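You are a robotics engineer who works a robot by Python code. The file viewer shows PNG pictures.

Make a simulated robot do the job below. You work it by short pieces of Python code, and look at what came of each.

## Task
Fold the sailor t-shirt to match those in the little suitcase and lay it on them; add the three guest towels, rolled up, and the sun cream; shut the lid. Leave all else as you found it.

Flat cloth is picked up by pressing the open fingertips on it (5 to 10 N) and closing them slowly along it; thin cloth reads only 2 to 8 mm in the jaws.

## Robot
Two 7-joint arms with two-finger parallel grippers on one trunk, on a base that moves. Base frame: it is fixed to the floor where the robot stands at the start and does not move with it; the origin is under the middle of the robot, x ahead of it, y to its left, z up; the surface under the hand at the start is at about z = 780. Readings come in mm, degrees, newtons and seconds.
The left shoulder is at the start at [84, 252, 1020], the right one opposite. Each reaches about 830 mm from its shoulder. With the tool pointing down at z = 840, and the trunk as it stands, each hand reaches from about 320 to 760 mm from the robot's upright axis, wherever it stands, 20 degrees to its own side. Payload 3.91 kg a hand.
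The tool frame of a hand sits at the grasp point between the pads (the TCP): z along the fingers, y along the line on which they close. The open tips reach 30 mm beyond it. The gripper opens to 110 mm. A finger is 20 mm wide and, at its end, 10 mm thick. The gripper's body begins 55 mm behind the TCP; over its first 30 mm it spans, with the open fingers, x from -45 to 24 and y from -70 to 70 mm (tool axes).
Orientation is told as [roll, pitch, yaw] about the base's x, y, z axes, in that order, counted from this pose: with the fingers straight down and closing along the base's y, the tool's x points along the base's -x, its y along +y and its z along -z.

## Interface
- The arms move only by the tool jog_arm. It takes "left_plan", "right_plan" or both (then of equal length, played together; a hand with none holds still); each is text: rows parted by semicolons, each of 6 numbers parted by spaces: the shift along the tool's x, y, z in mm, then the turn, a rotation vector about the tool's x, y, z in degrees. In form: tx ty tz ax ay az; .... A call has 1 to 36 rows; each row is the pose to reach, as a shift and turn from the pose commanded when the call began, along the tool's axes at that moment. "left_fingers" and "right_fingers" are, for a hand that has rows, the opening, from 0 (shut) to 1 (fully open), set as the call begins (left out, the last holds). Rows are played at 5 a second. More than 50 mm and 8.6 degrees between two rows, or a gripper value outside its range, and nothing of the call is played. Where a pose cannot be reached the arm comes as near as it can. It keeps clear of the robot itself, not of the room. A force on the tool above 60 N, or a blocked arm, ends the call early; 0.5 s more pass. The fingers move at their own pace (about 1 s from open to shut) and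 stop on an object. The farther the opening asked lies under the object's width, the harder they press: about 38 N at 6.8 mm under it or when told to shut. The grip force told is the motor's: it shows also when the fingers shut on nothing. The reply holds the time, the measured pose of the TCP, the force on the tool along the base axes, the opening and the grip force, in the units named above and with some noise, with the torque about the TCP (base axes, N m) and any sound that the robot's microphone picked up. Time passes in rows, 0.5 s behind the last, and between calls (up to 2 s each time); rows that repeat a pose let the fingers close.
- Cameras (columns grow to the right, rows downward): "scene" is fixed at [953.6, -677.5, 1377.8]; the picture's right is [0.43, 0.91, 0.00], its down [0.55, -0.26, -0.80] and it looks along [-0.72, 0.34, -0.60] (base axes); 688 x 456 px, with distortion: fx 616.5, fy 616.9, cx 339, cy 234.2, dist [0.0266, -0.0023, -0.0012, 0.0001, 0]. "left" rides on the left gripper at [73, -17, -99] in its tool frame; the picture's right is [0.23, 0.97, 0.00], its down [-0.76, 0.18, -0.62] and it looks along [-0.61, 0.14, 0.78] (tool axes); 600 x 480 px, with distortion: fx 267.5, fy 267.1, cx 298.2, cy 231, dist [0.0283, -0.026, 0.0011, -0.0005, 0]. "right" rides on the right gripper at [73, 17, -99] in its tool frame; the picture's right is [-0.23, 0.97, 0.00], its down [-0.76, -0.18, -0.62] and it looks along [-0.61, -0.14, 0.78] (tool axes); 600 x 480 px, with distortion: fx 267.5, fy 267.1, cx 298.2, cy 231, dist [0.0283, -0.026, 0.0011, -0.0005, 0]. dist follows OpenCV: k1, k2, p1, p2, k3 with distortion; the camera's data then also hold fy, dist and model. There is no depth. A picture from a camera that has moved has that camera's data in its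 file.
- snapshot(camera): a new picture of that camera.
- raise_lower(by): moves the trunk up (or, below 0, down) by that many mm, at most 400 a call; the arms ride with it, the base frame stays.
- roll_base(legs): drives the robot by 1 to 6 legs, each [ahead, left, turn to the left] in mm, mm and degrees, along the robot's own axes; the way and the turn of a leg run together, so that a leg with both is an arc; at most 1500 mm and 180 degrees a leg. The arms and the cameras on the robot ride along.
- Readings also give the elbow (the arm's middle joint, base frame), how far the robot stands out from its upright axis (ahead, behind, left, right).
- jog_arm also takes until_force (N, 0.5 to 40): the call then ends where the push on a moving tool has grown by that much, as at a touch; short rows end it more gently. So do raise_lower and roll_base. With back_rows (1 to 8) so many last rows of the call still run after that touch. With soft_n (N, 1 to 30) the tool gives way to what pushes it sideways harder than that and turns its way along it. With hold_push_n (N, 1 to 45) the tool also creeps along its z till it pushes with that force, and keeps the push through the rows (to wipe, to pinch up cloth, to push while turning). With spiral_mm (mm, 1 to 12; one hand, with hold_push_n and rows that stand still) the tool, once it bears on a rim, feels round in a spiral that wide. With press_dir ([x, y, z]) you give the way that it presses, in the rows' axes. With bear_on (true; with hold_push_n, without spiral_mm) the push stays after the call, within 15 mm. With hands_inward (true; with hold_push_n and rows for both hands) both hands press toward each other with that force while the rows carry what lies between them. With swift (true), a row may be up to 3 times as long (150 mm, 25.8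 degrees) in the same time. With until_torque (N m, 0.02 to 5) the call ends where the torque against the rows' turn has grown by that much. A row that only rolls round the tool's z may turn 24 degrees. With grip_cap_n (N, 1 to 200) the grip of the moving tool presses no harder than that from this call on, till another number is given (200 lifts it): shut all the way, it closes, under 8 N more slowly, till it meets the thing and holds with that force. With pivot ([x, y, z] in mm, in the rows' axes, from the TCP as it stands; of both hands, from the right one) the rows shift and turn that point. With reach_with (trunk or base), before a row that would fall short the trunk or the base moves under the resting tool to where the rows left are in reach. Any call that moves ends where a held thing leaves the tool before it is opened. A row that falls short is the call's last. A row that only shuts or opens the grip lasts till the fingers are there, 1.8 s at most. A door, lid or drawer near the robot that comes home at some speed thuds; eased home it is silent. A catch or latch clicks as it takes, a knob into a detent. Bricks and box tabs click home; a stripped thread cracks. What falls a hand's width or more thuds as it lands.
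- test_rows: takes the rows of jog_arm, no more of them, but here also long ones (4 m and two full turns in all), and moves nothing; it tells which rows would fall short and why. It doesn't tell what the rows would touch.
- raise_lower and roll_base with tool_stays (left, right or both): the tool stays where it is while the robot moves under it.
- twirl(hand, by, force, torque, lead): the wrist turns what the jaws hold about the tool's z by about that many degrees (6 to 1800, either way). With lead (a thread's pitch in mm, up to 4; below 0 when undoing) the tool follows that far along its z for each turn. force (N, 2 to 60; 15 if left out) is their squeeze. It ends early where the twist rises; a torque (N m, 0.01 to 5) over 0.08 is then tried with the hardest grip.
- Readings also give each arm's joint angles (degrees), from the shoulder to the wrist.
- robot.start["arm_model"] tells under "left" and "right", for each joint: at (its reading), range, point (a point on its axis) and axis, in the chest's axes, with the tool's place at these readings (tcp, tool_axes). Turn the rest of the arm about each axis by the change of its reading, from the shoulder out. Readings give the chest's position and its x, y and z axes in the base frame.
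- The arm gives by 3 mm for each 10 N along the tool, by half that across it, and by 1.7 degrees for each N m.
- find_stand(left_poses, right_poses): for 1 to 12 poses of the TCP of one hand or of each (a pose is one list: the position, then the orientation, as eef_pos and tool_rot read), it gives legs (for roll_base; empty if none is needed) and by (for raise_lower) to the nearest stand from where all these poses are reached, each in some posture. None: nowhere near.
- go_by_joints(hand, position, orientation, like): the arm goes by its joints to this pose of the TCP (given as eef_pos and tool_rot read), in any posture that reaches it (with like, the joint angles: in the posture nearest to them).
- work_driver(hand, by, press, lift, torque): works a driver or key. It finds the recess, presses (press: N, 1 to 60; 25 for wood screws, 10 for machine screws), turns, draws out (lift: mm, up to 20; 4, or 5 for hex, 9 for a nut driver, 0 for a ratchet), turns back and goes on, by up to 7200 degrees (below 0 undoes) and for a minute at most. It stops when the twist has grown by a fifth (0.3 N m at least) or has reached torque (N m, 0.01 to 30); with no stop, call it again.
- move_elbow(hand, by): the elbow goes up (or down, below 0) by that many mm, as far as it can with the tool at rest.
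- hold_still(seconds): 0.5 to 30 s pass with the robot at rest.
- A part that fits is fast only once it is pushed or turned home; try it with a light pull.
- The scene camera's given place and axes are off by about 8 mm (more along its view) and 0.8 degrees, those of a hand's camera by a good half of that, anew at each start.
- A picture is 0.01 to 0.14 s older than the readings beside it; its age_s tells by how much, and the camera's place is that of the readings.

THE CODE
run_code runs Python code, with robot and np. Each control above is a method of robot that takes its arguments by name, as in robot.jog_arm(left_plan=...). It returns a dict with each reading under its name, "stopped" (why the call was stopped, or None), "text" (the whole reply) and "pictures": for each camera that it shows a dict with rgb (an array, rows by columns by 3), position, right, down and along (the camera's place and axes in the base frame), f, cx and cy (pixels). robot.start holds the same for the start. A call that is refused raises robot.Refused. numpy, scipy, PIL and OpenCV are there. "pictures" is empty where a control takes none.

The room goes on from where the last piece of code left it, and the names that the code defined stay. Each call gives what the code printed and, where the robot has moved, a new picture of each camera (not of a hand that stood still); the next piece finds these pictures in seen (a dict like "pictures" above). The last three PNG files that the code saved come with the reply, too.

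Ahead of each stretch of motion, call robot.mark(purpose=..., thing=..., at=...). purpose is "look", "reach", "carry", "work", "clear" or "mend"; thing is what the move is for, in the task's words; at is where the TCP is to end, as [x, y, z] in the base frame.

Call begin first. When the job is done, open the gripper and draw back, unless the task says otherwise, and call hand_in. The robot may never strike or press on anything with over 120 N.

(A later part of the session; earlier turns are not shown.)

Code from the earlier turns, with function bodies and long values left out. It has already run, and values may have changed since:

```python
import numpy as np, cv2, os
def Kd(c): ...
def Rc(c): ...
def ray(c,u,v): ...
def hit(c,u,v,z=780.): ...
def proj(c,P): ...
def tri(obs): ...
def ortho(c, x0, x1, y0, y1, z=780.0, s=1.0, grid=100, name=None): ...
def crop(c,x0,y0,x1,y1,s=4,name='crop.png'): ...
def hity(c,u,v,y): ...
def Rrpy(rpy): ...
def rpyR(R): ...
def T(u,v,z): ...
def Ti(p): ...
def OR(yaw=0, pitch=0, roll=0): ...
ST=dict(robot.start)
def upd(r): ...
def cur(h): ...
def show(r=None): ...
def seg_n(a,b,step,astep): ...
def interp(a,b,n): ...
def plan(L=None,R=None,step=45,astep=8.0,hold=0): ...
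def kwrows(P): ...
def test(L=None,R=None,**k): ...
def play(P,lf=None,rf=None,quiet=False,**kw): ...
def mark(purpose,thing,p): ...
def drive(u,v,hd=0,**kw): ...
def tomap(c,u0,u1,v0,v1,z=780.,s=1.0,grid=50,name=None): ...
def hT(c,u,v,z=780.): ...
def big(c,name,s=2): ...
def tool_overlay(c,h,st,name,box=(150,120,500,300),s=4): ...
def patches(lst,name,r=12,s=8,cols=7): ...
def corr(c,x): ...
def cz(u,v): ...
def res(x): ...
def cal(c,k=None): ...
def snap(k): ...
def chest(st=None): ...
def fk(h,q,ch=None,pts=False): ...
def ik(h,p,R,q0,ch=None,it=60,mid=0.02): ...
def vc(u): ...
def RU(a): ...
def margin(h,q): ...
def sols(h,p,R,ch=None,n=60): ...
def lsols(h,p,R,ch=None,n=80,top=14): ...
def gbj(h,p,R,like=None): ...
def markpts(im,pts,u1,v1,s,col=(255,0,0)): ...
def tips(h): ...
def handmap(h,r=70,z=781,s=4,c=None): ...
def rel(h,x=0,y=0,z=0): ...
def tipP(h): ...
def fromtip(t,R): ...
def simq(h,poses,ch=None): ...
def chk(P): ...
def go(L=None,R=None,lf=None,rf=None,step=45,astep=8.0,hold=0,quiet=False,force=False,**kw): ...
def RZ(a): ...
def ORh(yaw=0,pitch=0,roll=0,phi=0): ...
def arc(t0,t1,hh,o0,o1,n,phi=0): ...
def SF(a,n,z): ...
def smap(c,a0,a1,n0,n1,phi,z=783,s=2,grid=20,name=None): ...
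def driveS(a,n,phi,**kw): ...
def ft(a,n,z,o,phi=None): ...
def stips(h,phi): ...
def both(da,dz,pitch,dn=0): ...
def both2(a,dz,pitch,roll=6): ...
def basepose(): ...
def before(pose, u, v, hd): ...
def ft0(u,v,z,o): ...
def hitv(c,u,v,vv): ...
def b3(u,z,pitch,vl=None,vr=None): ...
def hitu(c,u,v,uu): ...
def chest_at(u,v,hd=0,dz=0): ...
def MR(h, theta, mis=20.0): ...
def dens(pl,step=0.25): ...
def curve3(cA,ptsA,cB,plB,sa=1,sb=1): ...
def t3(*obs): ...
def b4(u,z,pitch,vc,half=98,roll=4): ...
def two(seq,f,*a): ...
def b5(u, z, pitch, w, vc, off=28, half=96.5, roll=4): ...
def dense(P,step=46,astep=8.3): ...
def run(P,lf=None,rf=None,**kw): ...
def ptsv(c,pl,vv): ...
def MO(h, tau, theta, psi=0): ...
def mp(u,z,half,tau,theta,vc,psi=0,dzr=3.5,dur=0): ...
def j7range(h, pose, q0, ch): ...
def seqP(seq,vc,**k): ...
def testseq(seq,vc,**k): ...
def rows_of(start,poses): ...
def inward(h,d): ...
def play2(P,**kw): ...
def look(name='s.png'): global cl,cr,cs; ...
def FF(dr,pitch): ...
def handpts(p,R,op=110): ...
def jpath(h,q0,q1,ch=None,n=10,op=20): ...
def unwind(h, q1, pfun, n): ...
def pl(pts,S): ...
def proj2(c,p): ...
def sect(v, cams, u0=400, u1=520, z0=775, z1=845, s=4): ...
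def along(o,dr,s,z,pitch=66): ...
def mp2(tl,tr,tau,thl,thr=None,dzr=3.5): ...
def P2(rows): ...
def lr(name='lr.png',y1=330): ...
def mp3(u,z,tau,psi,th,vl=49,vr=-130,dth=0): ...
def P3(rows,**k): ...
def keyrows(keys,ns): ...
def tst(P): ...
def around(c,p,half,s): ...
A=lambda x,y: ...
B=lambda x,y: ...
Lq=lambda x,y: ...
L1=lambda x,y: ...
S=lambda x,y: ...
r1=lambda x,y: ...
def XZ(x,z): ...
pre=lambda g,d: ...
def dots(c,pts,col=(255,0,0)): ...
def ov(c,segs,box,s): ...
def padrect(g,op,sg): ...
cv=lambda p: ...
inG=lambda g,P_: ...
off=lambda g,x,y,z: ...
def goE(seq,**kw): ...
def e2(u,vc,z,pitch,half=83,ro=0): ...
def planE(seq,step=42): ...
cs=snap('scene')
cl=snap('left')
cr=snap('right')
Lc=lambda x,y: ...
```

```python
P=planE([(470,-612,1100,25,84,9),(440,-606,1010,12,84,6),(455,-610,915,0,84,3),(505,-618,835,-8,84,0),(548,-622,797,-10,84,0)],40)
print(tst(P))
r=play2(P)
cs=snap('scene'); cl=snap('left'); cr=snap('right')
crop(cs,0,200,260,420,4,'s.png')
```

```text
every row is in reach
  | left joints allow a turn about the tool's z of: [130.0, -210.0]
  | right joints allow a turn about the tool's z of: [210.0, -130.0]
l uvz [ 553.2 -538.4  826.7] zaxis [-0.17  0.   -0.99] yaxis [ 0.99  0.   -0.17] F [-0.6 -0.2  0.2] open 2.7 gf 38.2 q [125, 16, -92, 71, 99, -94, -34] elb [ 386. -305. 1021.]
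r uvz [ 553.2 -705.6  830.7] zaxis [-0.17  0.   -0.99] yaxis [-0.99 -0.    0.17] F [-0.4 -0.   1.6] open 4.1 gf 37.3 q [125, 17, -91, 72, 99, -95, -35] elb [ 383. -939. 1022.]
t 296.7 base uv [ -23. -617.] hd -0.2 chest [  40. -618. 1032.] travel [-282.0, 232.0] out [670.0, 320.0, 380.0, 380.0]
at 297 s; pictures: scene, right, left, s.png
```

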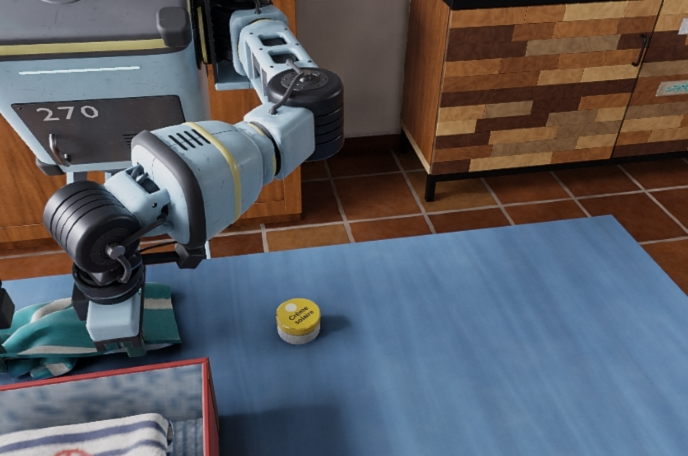

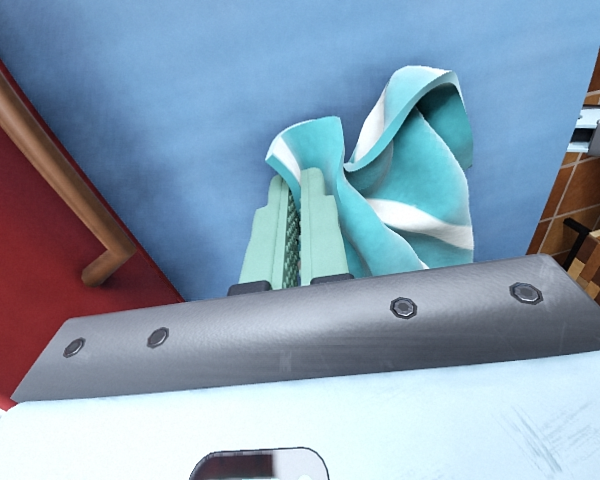

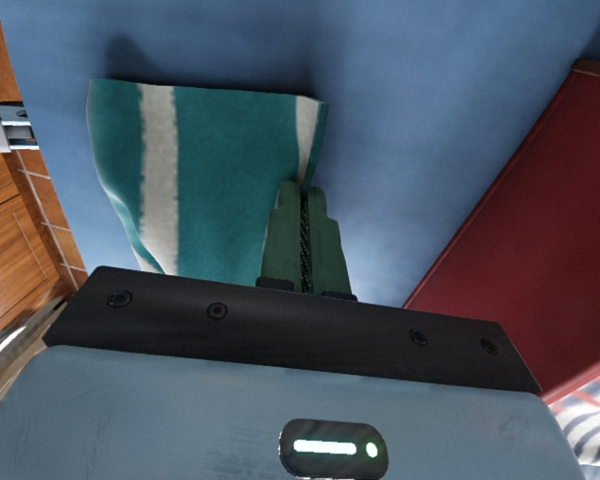

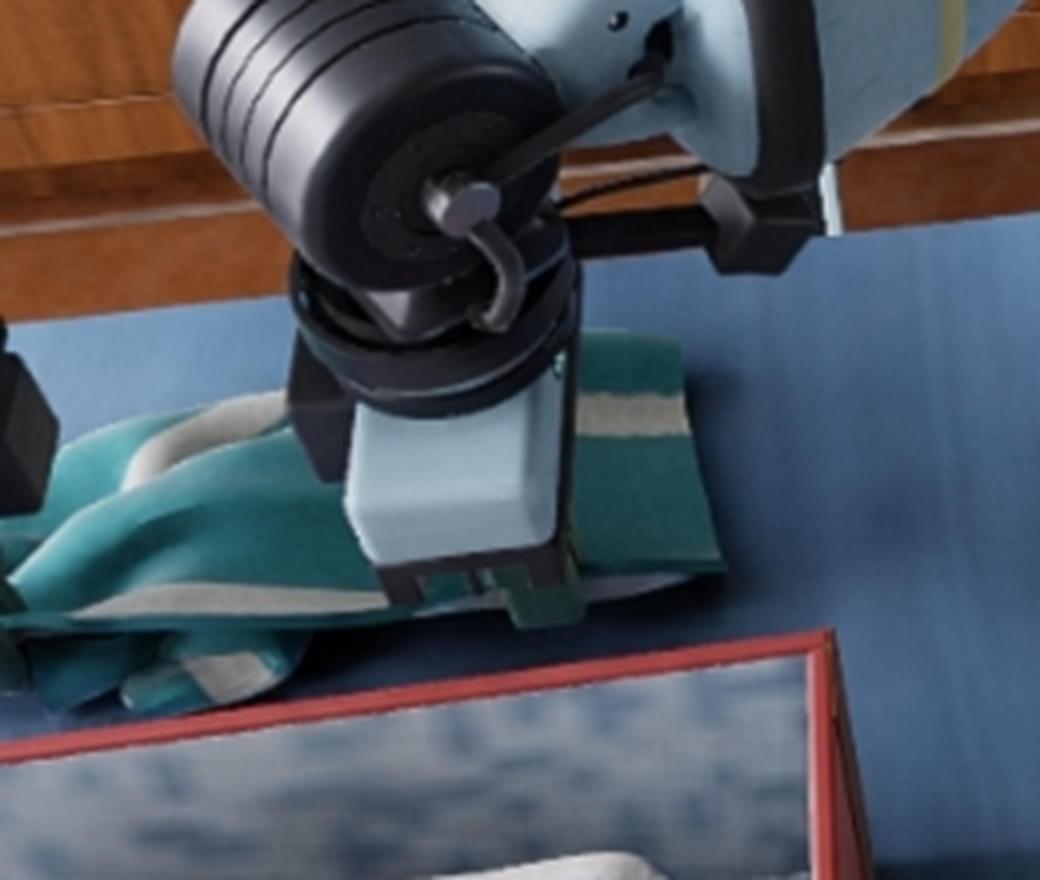

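```python
W=[ft0(548,-706,797,(90,-10,0)),ft0(548,-708,795,(90,-10,0)),ft0(547,-717,792,(90,-10,0)),ft0(547,-726,790,(90,-10,0))]
mark('mend','teal guest towel',W[-1][0])
r=play2({'right':W},rf=0.12)
cs=snap('scene'); cr=snap('right')
crop(cr,220,60,420,260,5,'a.png'); crop(cs,0,300,140,400,6,'s.png')
```

```text
| right joints allow a turn about the tool's z of: [210.0, -130.0]
l uvz [ 553.3 -537.9  826.2] zaxis [-0.17  0.   -0.99] yaxis [ 0.99  0.   -0.17] F [-0.2 -0.4  0.2] open 2.7 gf 38.2 q [124, 16, -92, 71, 98, -94, -35] elb [ 385. -303. 1022.]
r uvz [ 552.2 -726.6  818.8] zaxis [-0.18  0.01 -0.98] yaxis [-0.98 -0.    0.18] F [0.  0.2 0.9] open 13.3 gf 0.2 q [124, 20, -92, 73, 98, -94, -37] elb [ 378. -956. 1018.]
t 298.0 base uv [ -23. -617.] hd -0.2 chest [  40. -618. 1034.] travel [-282.0, 232.0] out [670.0, 320.0, 380.0, 400.0]
at 298 s; pictures: scene, right, a.png, s.png
```

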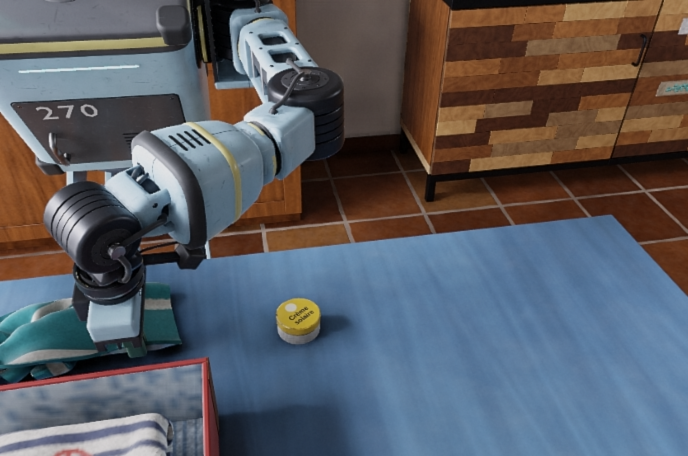

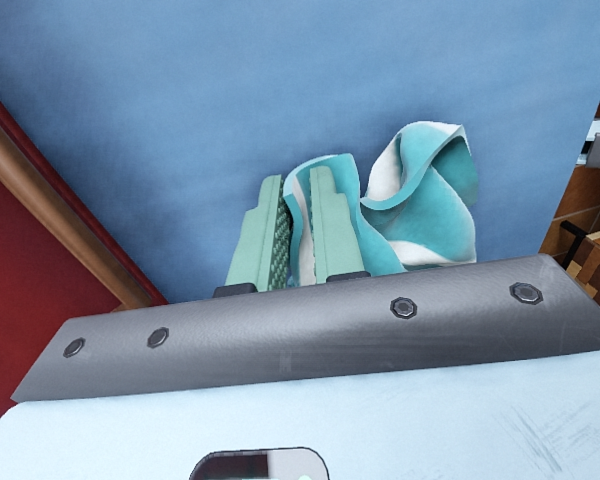

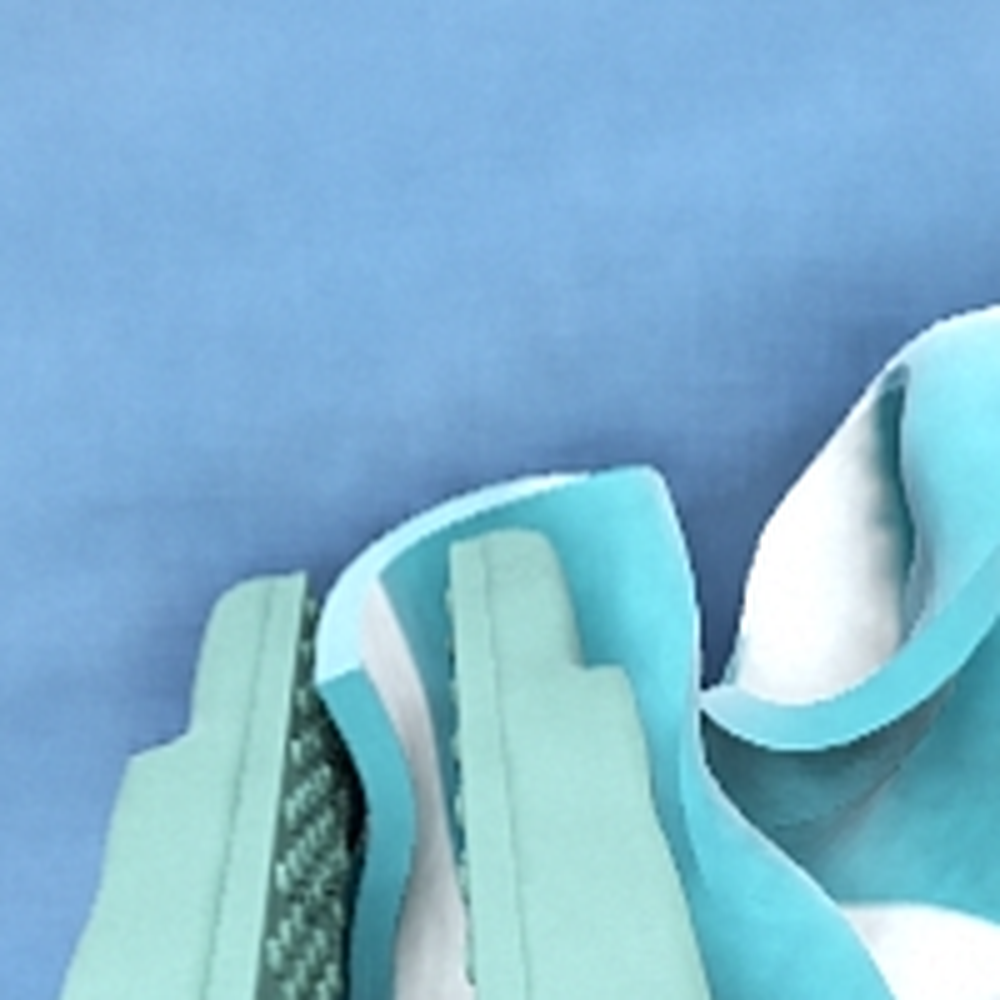

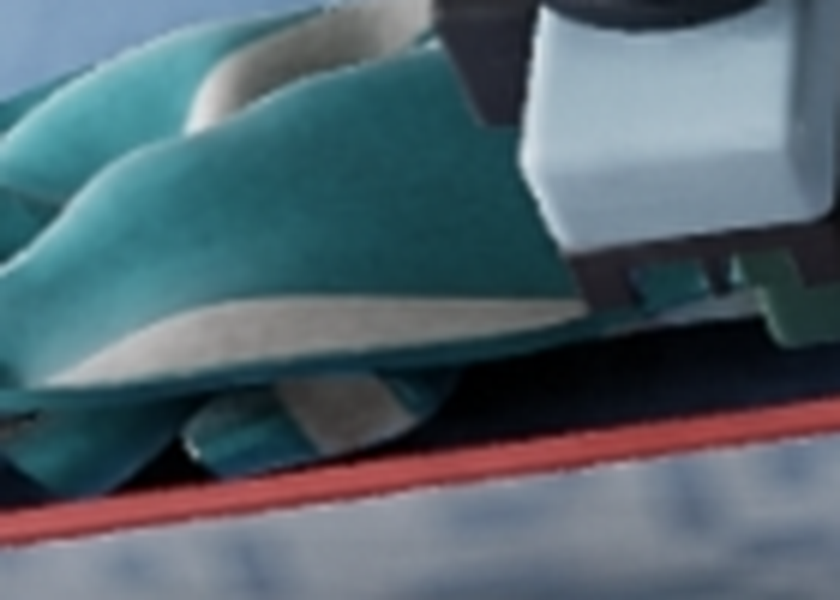

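```python
r=play2({'right':[ft0(547,-726,790,(90,-10,0))]},rf=0)
if ST['right_gripper opening' if 'right_gripper opening' in ST else [k for k in ST if k.startswith('right') and 'open' in k][0]]>1.5:
    mark('mend','teal guest towel',T(520,-632,1185))
    r=play2(planE([(535,-632,880,-5,94,2),(510,-630,1010,12,94,6),(520,-626,1185,40,94,8)]))
cs=snap('scene'); cl=snap('left'); cr=snap('right')
```

```text
| right joints allow a turn about the tool's z of: [210.0, -130.0]
l uvz [ 553.3 -538.   826.4] zaxis [-0.17  0.   -0.99] yaxis [ 0.99  0.   -0.17] F [-0.2 -0.4  0.1] open 2.7 gf 38.2 q [124, 16, -92, 71, 98, -94, -34] elb [ 385. -303. 1022.]
r uvz [ 551.7 -726.2  820.1] zaxis [-0.17 -0.01 -0.99] yaxis [-0.99  0.    0.17] F [-0.4  0.2  0.4] open 3.7 gf 6.6 q [124, 20, -92, 74, 98, -94, -36] elb [ 379. -955. 1020.]
t 298.7 base uv [ -23. -617.] hd -0.2 chest [  40. -618. 1034.] travel [-282.0, 232.0] out [670.0, 320.0, 380.0, 400.0]
  | left joints allow a turn about the tool's z of: [150.0, -190.0]
  | right joints allow a turn about the tool's z of: [190.0, -150.0]
l uvz [ 502.  -527.6 1207.8] zaxis [ 0.64 -0.13 -0.76] yaxis [0.77 0.04 0.64] F [ 1.3 -0.1  0.2] open 2.7 gf 38.1 q [160, 27, -76, 94, 89, -96, -21] elb [ 307. -241. 1206.]
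r uvz [ 503.  -723.5 1210.6] zaxis [ 0.64  0.13 -0.76] yaxis [-0.77  0.05 -0.64] F [ 0.1 -0.4 -0.4] open 3.7 gf 5.5 q [160, 29, -76, 94, 90, -96, -23] elb [  300. -1004.  1205.]
t 301.7 base uv [ -23. -617.] hd -0.2 chest [  41. -618. 1033.] travel [-282.0, 232.0] out [560.0, 320.0, 450.0, 460.0]
at 302 s; pictures: scene, right, left
```

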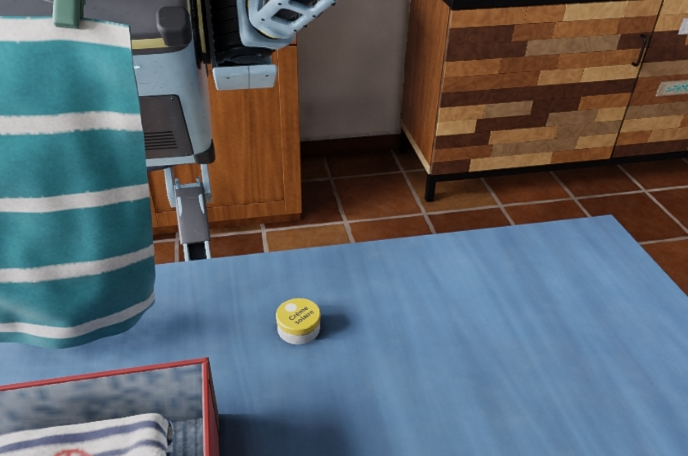

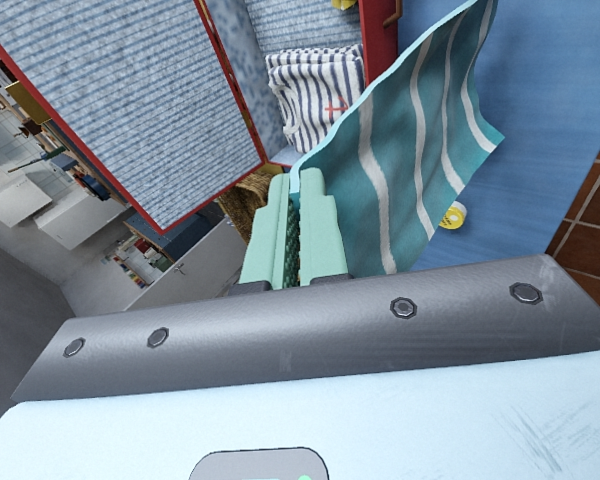

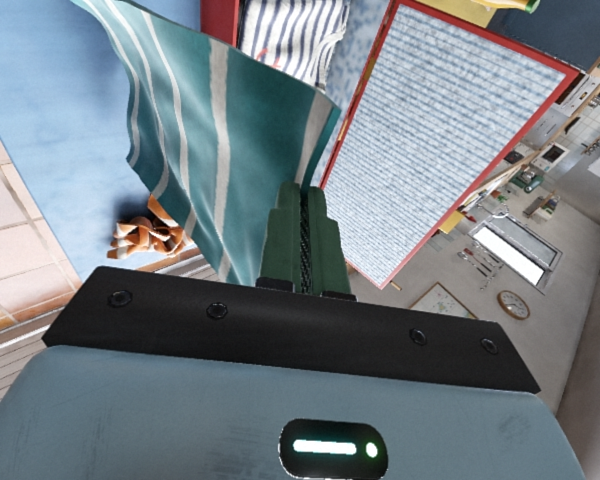

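```python
P=planE([(470,-626,1160,28,94,10),(480,-626,1090,18,94,8),(420,-626,990,5,94,4),(465,-626,905,-3,94,2),(515,-626,835,-8,94,0),(552,-626,793,-10,94,0)],42)
print(tst(P))
mark('carry','teal guest towel',T(557,-626,823))
r=play2(P,lf=0,rf=0)
cs=snap('scene'); cl=snap('left'); cr=snap('right')
```

```text
every row is in reach
  | left joints allow a turn about the tool's z of: [130.0, -210.0]
  | right joints allow a turn about the tool's z of: [210.0, -130.0]
l uvz [ 557.  -532.   823.2] zaxis [-0.17 -0.   -0.98] yaxis [ 0.98  0.   -0.17] F [-0.1 -0.   0.1] open 2.7 gf 38.2 q [124, 17, -92, 70, 99, -94, -36] elb [ 385. -301. 1021.]
r uvz [ 557.4 -719.9  826.2] zaxis [-0.17 -0.   -0.99] yaxis [-0.99 -0.    0.17] F [-0.  -0.2 -0.2] open 3.7 gf 6.0 q [125, 18, -93, 72, 99, -94, -37] elb [ 381. -947. 1025.]
t 308.0 base uv [ -23. -617.] hd -0.2 chest [  40. -618. 1034.] travel [-282.0, 232.0] out [670.0, 320.0, 380.0, 400.0]
at 308 s; pictures: scene, right, left
```

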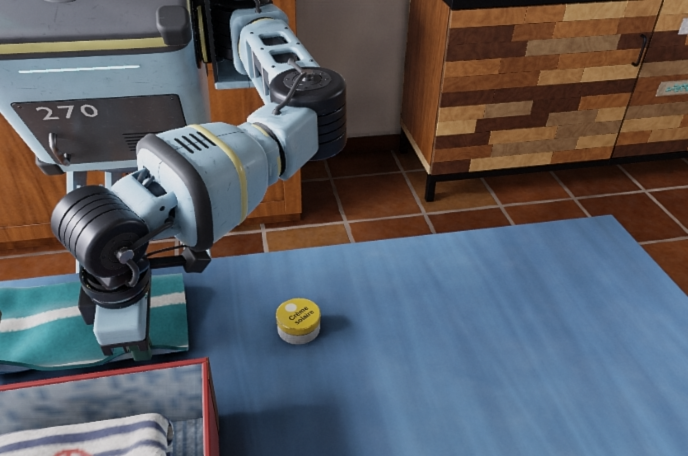

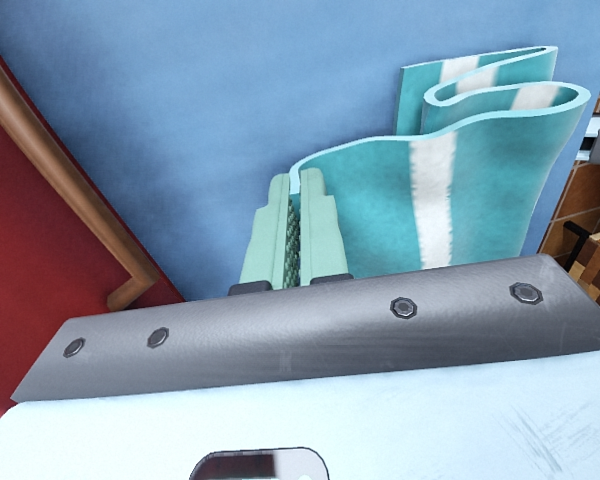

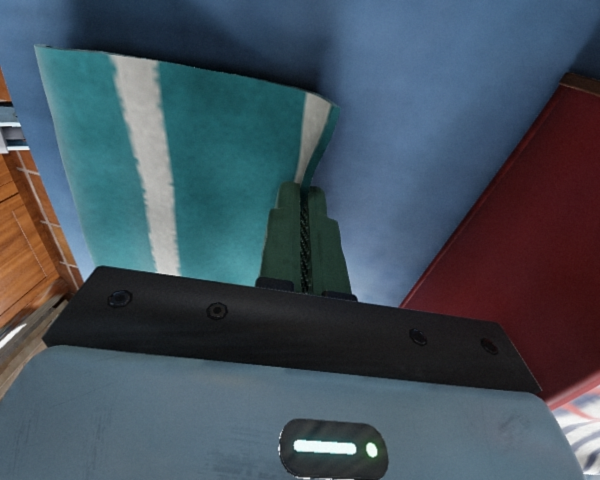

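```python
VC=-607
a,b=mp(545,826,103,86,180,VC)
mark('reach','teal guest towel',(a[0]+b[0])/2)
l1,r1_=e2(553,-626,793,-10,94,0); l2,r2_=e2(552,-624,822,-8,96,0)
P=plan([l1,l2,(a[0]+T(-6,0,12),a[1]),a],[r1_,r2_,(b[0]+T(-6,0,12),b[1]),b],step=15,astep=8.2)
print(len(P['left']),tst(P)); print([handpts(*x,55)[:,0].max().round() for x in P['left']],[handpts(*x,55)[:,1].min().round() for x in P['left']])
r=play2(P,lf=0.5,rf=0.5)
cs=snap('scene'); cl=snap('left'); cr=snap('right')
m1=tomap(cl,480,620,-640,-440,781,4,20,'a.png'); m2=tomap(cr,480,620,-780,-580,784,4,20,'b.png')
```

```text
16 every row is in reach
[np.float64(642.0), np.float64(640.0), np.float64(637.0), np.float64(637.0), np.float64(636.0), np.float64(634.0), np.float64(630.0), np.float64(625.0), np.float64(626.0), np.float64(627.0), np.float64(626.0), np.float64(629.0), np.float64(630.0), np.float64(630.0), np.float64(629.0), np.float64(635.0)] [np.float64(-577.0), np.float64(-575.0), np.float64(-573.0), np.float64(-580.0), np.float64(-586.0), np.float64(-590.0), np.float64(-594.0), np.float64(-595.0), np.float64(-596.0), np.float64(-595.0), np.float64(-592.0), np.float64(-588.0), np.float64(-583.0), np.float64(-576.0), np.float64(-568.0), np.float64(-568.0)]
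  | left joints allow a turn about the tool's z of: [50.0, -290.0]
  | right joints allow a turn about the tool's z of: [290.0, -50.0]
l uvz [ 545.6 -502.4  855.4] zaxis [-0.   -0.07 -1.  ] yaxis [-0.   -1.    0.07] F [-0.1  0.2  0. ] open 54.4 gf 0.1 q [126, 28, -88, 88, 93, -90, -120] elb [ 366. -238. 1029.]
r uvz [ 545.  -712.3  859.8] zaxis [ 0.    0.07 -1.  ] yaxis [ 0.   -1.   -0.07] F [-0.3 -0.2  0. ] open 55.1 gf 0.0 q [126, 24, -87, 86, 93, -90, -119] elb [ 371. -981. 1029.]
t 312.3 base uv [ -23. -617.] hd -0.2 chest [  40. -618. 1033.] travel [-282.0, 232.0] out [670.0, 320.0, 450.0, 430.0]
at 312 s; pictures: scene, right, left, a.png, b.png
```

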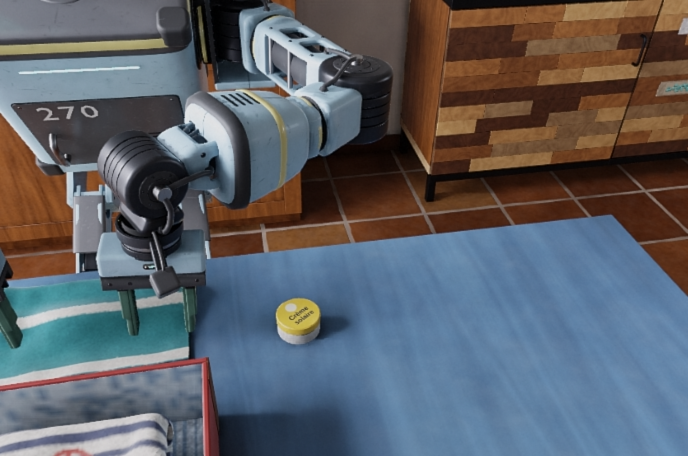

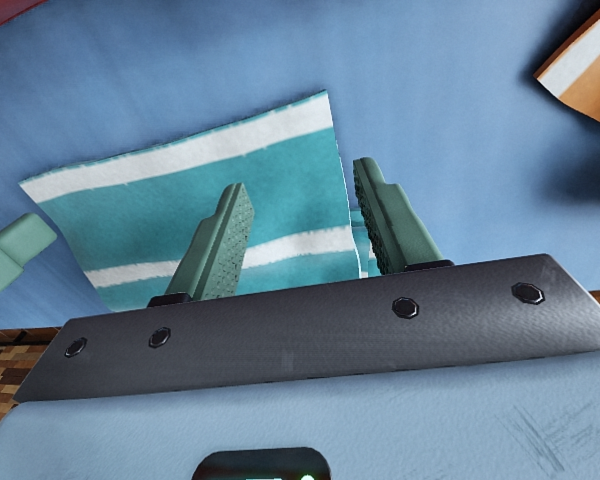

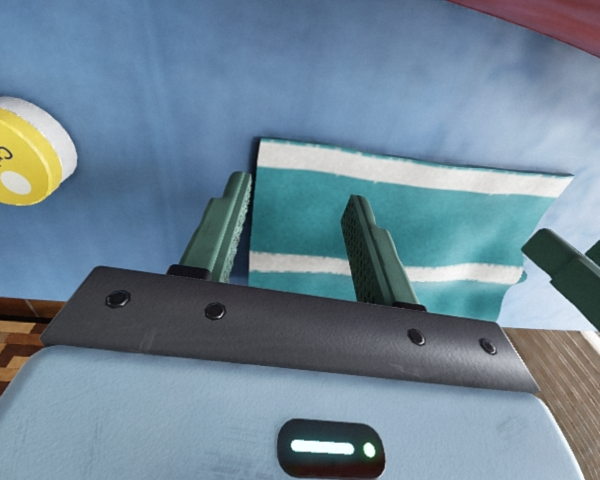

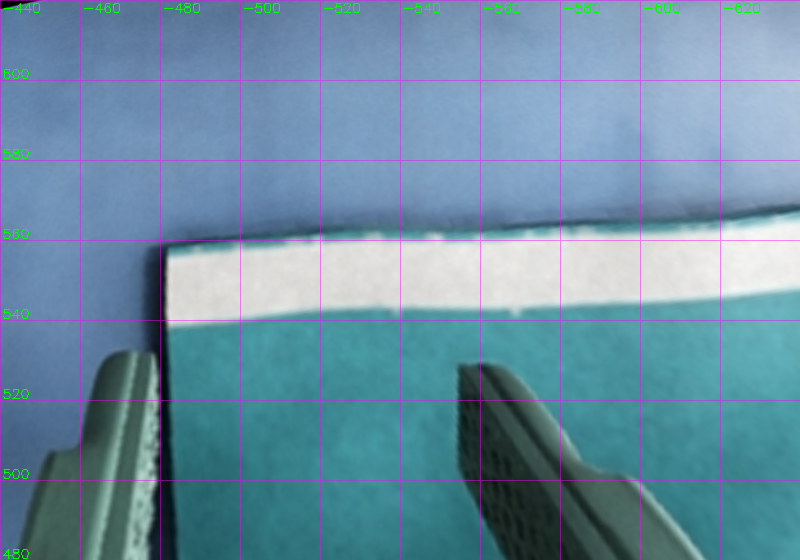

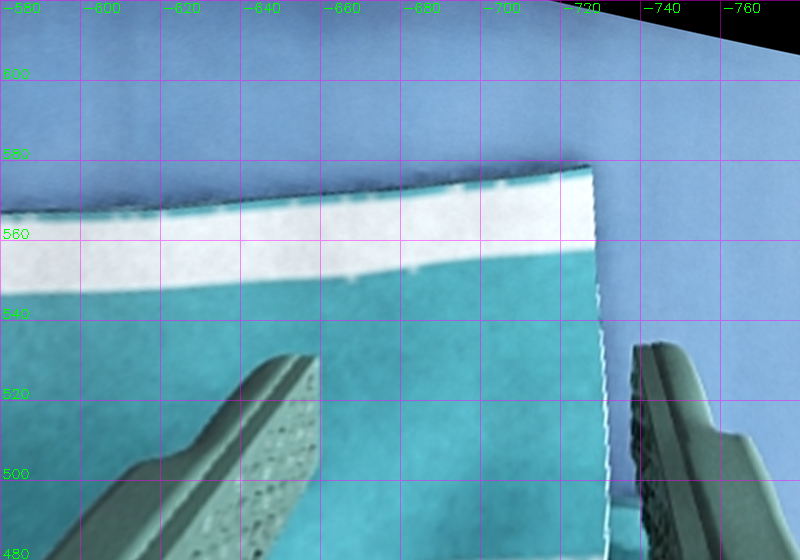

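```python
def sp(d,z,tau=87):
    return fromtip((546.5+d*0.07,-503.5-d,z),MO('left',tau,180)),fromtip((562.5-d*0.07,-707.5+d,z+3.5),MO('right',tau,180))
def PP_(lst):
    L_,R_=zip(*lst); return {'left':list(L_),'right':list(R_)}
r=play2(PP_([sp(0,805),sp(0,790),sp(0,783)]),quiet=True)
mark('reach','teal guest towel',T(554,-605,810))
r=play2(PP_([sp(0,783)]*3),hold_push_n=7)
zl,zr=tipP('left')[2],tipP('right')[2]; print(tipP('left'),tipP('right'))
lst=[(off(cur('left'),0,0,0),off(cur('right'),0,0,0))]
L0,R0_=cur('left'),cur('right')
lst=[((L0[0]+T(0.07*d,-d,0),L0[1]),(R0_[0]+T(-0.07*d,d,0),R0_[1])) for d in (3,9,15,21,25,25,25)]
r=play2(PP_(lst),lf=0,rf=0,hold_push_n=7,grip_cap_n=35)
cs=snap('scene'); cl=snap('left'); cr=snap('right'); lr(); print(tipP('left'),tipP('right'))
```

```text
| left joints allow a turn about the tool's z of: [50.0, -290.0]
  | right joints allow a turn about the tool's z of: [290.0, -50.0]
  | left joints allow a turn about the tool's z of: [50.0, -290.0]
  | right joints allow a turn about the tool's z of: [290.0, -50.0]
l uvz [ 546.1 -502.8  809.6] zaxis [ 0.01 -0.05 -1.  ] yaxis [-0.   -1.    0.05] F [0.1 0.5 7. ] open 54.4 gf 0.1 q [121, 27, -90, 87, 89, -86, -120] elb [ 367. -241. 1007.]
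r uvz [ 561.7 -709.1  813.6] zaxis [ 0.    0.06 -1.  ] yaxis [-0.01 -1.   -0.06] F [ 0.6 -0.3  7.1] open 55.1 gf 0.0 q [122, 22, -90, 80, 89, -86, -121] elb [ 376. -966. 1009.]
t 314.1 base uv [ -23. -617.] hd -0.2 chest [  39. -618. 1034.] travel [-282.0, 232.0] out [690.0, 320.0, 440.0, 410.0]
[ 546.34586799 -504.4460958   779.6446299 ] [ 561.74097249 -707.37783306  783.64979112]
  | left joints allow a turn about the tool's z of: [50.0, -290.0]
  | right joints allow a turn about the tool's z of: [290.0, -50.0]
l uvz [ 548.1 -527.5  810. ] zaxis [ 0.   -0.06 -1.  ] yaxis [ 0.   -1.    0.06] F [-0.4  2.1  7.1] open 9.9 gf 36.4 q [121, 24, -89, 85, 88, -86, -119] elb [ 374. -261. 1005.]
r uvz [ 560.  -683.7  814.1] zaxis [ 0.01  0.06 -1.  ] yaxis [-0.01 -1.   -0.06] F [ 0.2 -1.5  7.6] open 4.4 gf 37.9 q [122, 18, -89, 78, 89, -86, -120] elb [ 381. -946. 1008.]
t 316.2 base uv [ -23. -617.] hd -0.2 chest [  39. -618. 1034.] travel [-282.0, 232.0] out [680.0, 320.0, 420.0, 390.0]
[ 548.1660617  -529.2260992   780.04992797] [ 560.14669196 -682.07041074  784.14718767]
at 316 s; pictures: scene, right, left, lr.png
```

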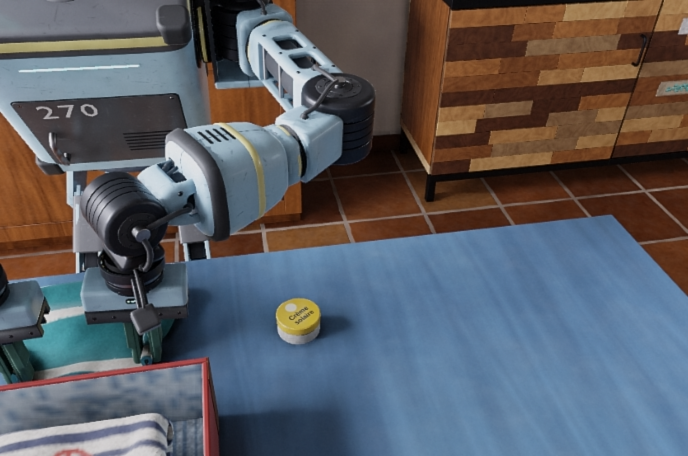

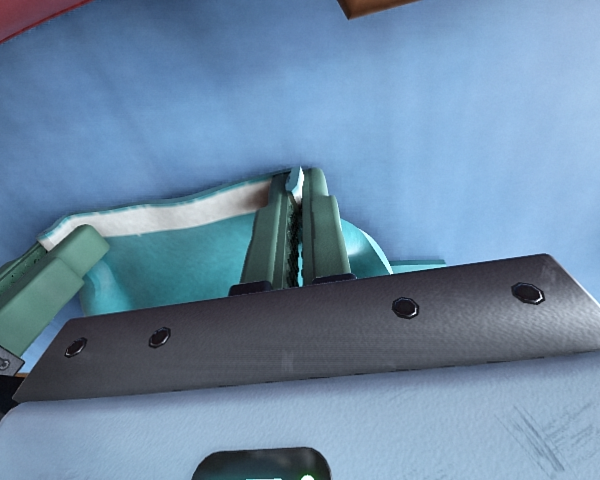

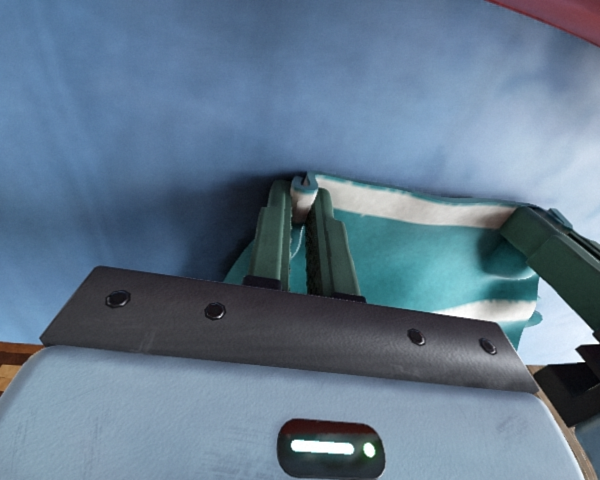

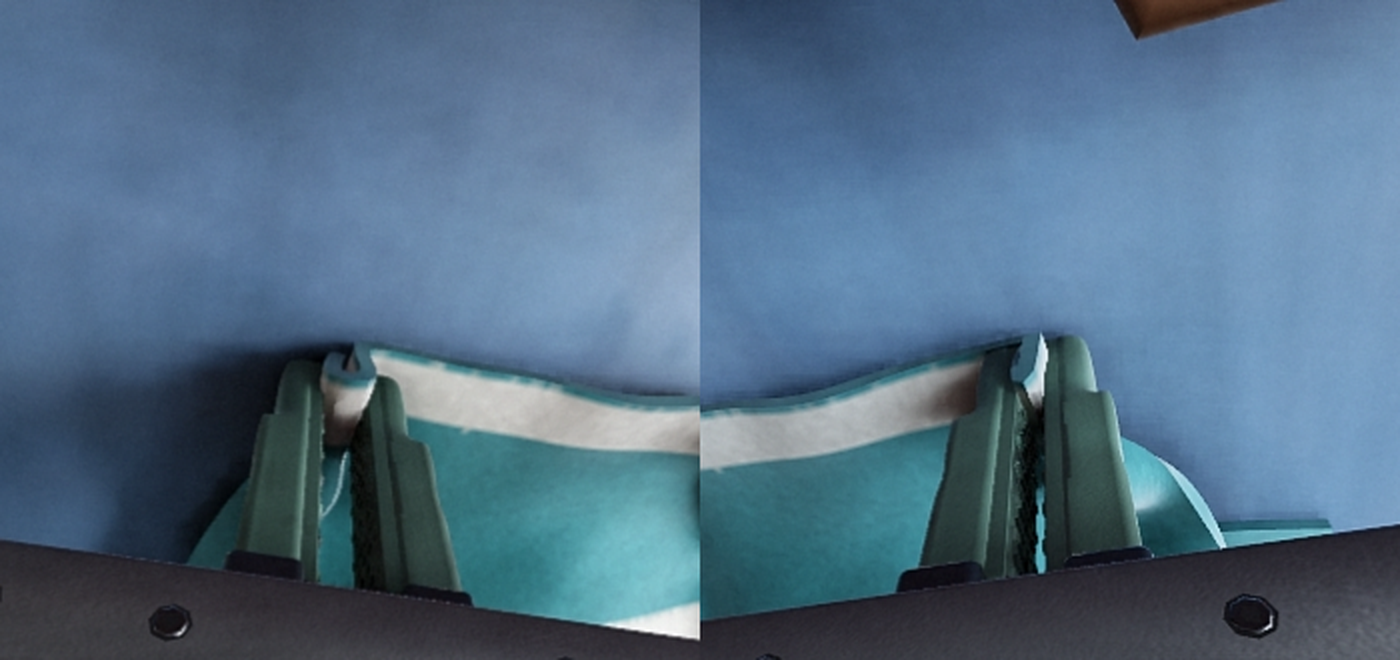

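```python
crop(cl,280,150,600,270,4.4,'a.png'); crop(cr,20,150,340,270,4.4,'b.png')
pts=curve3(cl,[(320,176),(350,180),(380,186),(410,192),(440,197),(470,199),(500,200),(520,203)],cr,[(40,235),(55,220),(75,212),(110,208),(150,203),(190,196),(230,186),(270,176),(285,173)])
print(pts); print(np.linalg.norm(np.diff(pts[:,:3],axis=0),axis=1).sum())
```

```text
[[ 540.6 -552.1  732.4    0. ]
 [ 521.6 -592.   688.9    0. ]
 [ 555.9 -583.   763.6    0. ]
 [ 579.9 -569.   815.6    0. ]
 [ 582.9 -577.9  821.7    0. ]
 [ 577.9 -604.4  807.4    0. ]
 [ 587.5 -600.1  824.5    0. ]
 [ 589.9 -603.6  829.3    0. ]]
271.86433833642354
at 316 s; pictures: a.png, b.png
```

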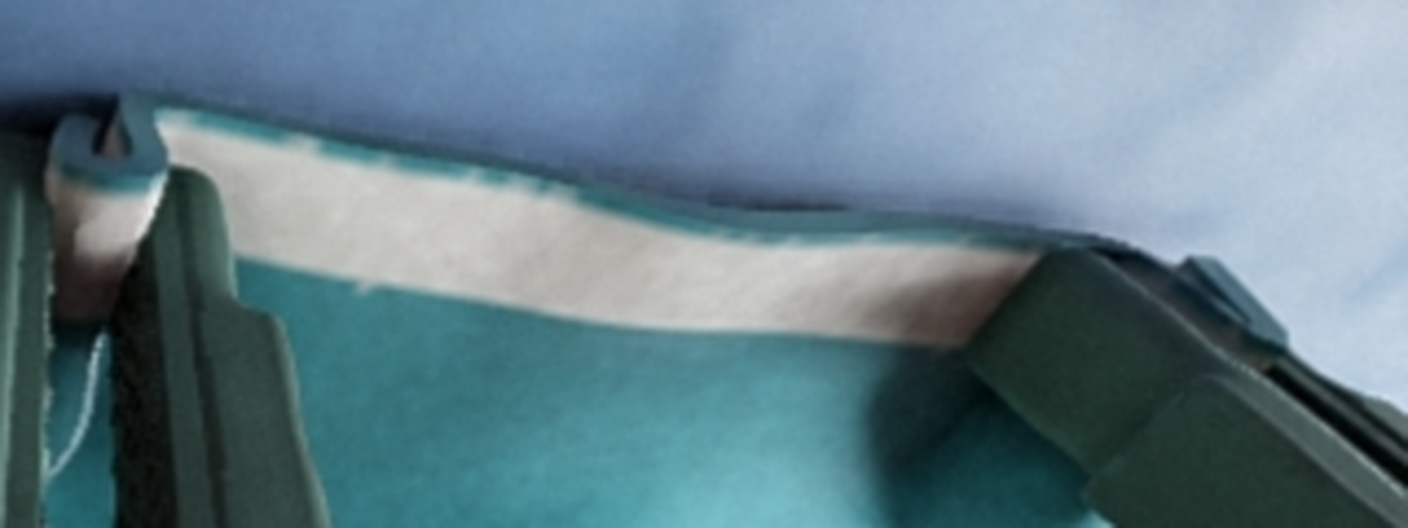

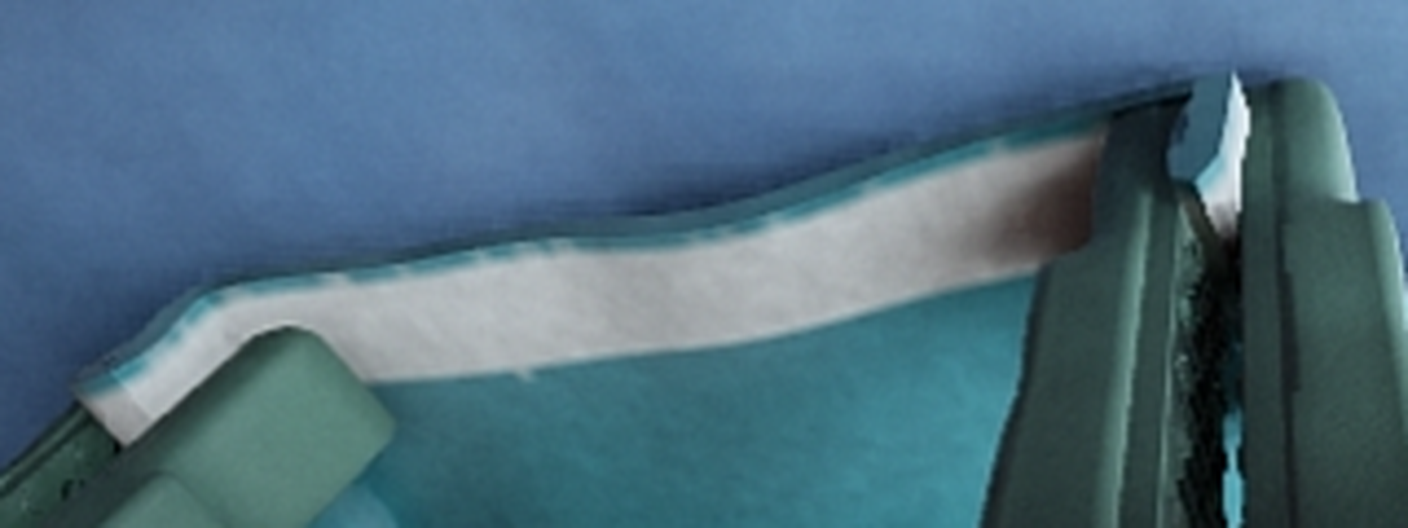

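```python
VC=-605.7; HS=77.5
keys=[(554,781,76.5,87,180,12),(551,800,76.5,82,180,11),(535,880,77,55,180,5),(520,980,HS,20,168,0),(515,1080,HS,10,110,0),(520,1105,HS,10,40,0),(560,1045,HS,10,-153,0)]
rows=keyrows(keys,[2,3,4,5,6,16])
def Pw(rows,vc):
    return PP_([(fromtip((u-du/2,vc+h,z),MO('left',tau,th)),fromtip((u+du/2,vc-h,z+3.5),MO('right',tau,th))) for u,z,h,tau,th,du in rows])
P=Pw(rows,VC); print(len(rows),tst(P))
def clear(P,op=10):
    for h in P:
        pts=np.array([handpts(*x,op) for x in P[h]])
        wall=[int((p[p[:,0]>625][:,2].min())) if (p[:,0]>625).any() else '-' for p in pts]
        print(h,'low',pts[:,:,2].min(1).round().astype(int).tolist(),'over case',wall)
clear(P)
```

```text
36 every row is in reach
left low [789, 798, 822, 847, 871, 894, 917, 932, 940, 956, 975, 997, 1011, 1019, 1019, 1022, 1029, 1040, 1049, 1052, 1044, 1039, 1038, 1030, 1021, 1015, 1013, 1015, 1020, 1027, 1031, 1014, 1000, 989, 982, 978] over case [918, 927, 950, 969, '-', '-', '-', '-', '-', '-', '-', '-', '-', '-', '-', '-', '-', '-', '-', '-', '-', '-', '-', '-', '-', '-', '-', '-', '-', '-', '-', '-', 1061, '-', 1093, 1073]
right low [793, 801, 826, 850, 875, 898, 921, 935, 944, 960, 979, 1001, 1014, 1023, 1022, 1026, 1033, 1043, 1052, 1055, 1048, 1043, 1042, 1034, 1024, 1019, 1017, 1018, 1023, 1031, 1035, 1018, 1004, 993, 986, 982] over case [919, 927, 953, 972, 989, '-', '-', '-', '-', '-', '-', '-', '-', '-', '-', '-', '-', '-', '-', '-', '-', '-', '-', '-', '-', '-', '-', '-', '-', '-', '-', '-', 1064, '-', 1097, 1077]
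at 316 s; pictures: scene
```

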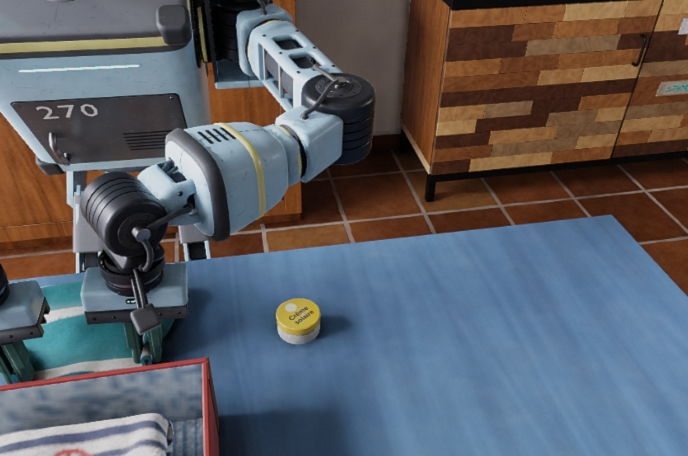

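```python
mark('work','teal guest towel',T(560,VC,1045))
r=play2({h:P[h][:15] for h in P},swift=True)
cs=snap('scene'); cl=snap('left'); cr=snap('right'); lr()
```

```text
| left joints allow a turn about the tool's z of: [130.0, -240.0]
  | right joints allow a turn about the tool's z of: [240.0, -130.0]
l uvz [ 515.4 -499.9 1085.1] zaxis [-0.   -0.98 -0.17] yaxis [ 0.99 -0.03  0.15] F [1.4 0.7 0.7] open 5.4 gf 38.2 q [115, 49, -60, 96, 144, -55, -61] elb [ 296. -132. 1000.]
r uvz [ 516.4 -713.1 1089.8] zaxis [-0.    0.98 -0.17] yaxis [-0.99 -0.03 -0.14] F [-0.3 -0.5 -0.1] open 4.4 gf 38.0 q [118, 46, -64, 96, 144, -52, -60] elb [  304. -1092.  1008.]
t 319.7 base uv [ -23. -617.] hd -0.2 chest [  40. -618. 1034.] travel [-282.0, 232.0] out [600.0, 320.0, 560.0, 550.0]
at 320 s; pictures: scene, right, left, lr.png
```

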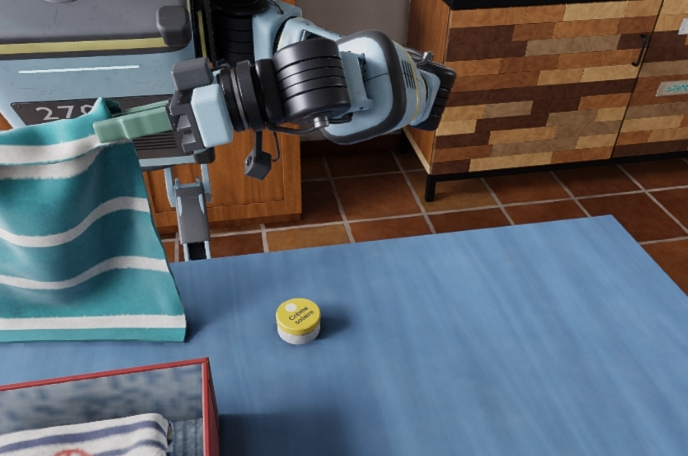

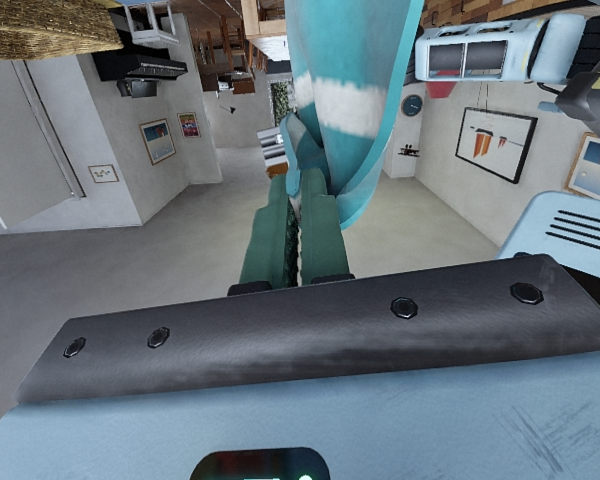

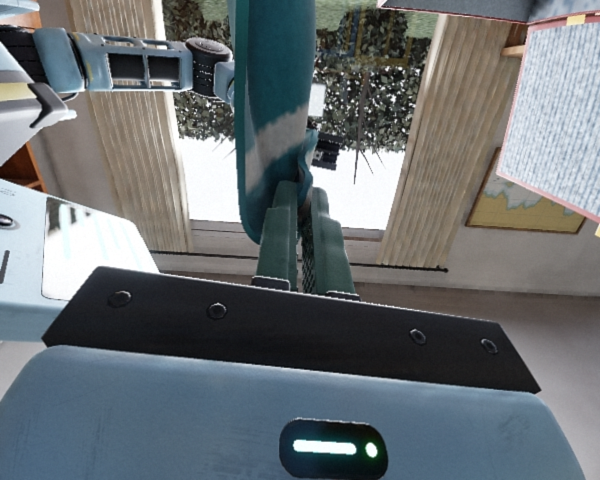

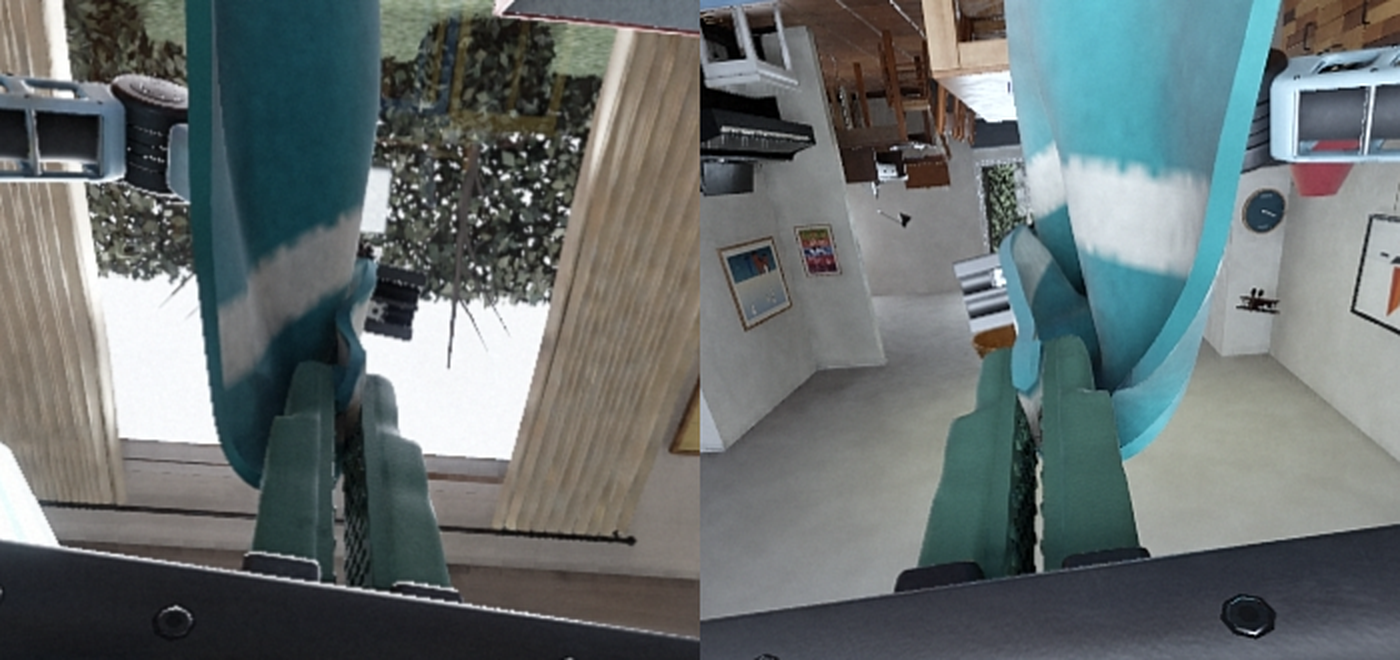

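```python
r=play2({h:P[h][15:] for h in P},swift=True)
cs=snap('scene'); cl=snap('left'); cr=snap('right'); lr(); crop(cs,0,80,280,400,3,'s.png')
```

```text
| left joints allow a turn about the tool's z of: [360.0, 0.0]
  | right joints allow a turn about the tool's z of: [0.0, -360.0]
l uvz [ 560.2 -498.5 1050.5] zaxis [-0.   -0.98 -0.18] yaxis [-0.45 -0.16  0.88] F [1.7 1.1 0.7] open 5.4 gf 38.3 q [126, 47, -82, 86, 160, -54, 173] elb [ 306. -144. 1033.]
r uvz [ 560.3 -712.6 1053.5] zaxis [ 0.    0.98 -0.17] yaxis [ 0.45 -0.16 -0.88] F [-0.1  0.1 -0.3] open 4.4 gf 38.4 q [128, 44, -84, 86, 161, -51, 173] elb [  314. -1082.  1039.]
t 325.7 base uv [ -23. -617.] hd -0.2 chest [  40. -618. 1034.] travel [-282.0, 232.0] out [680.0, 320.0, 550.0, 530.0]
at 326 s; pictures: scene, right, left, lr.png, s.png
```

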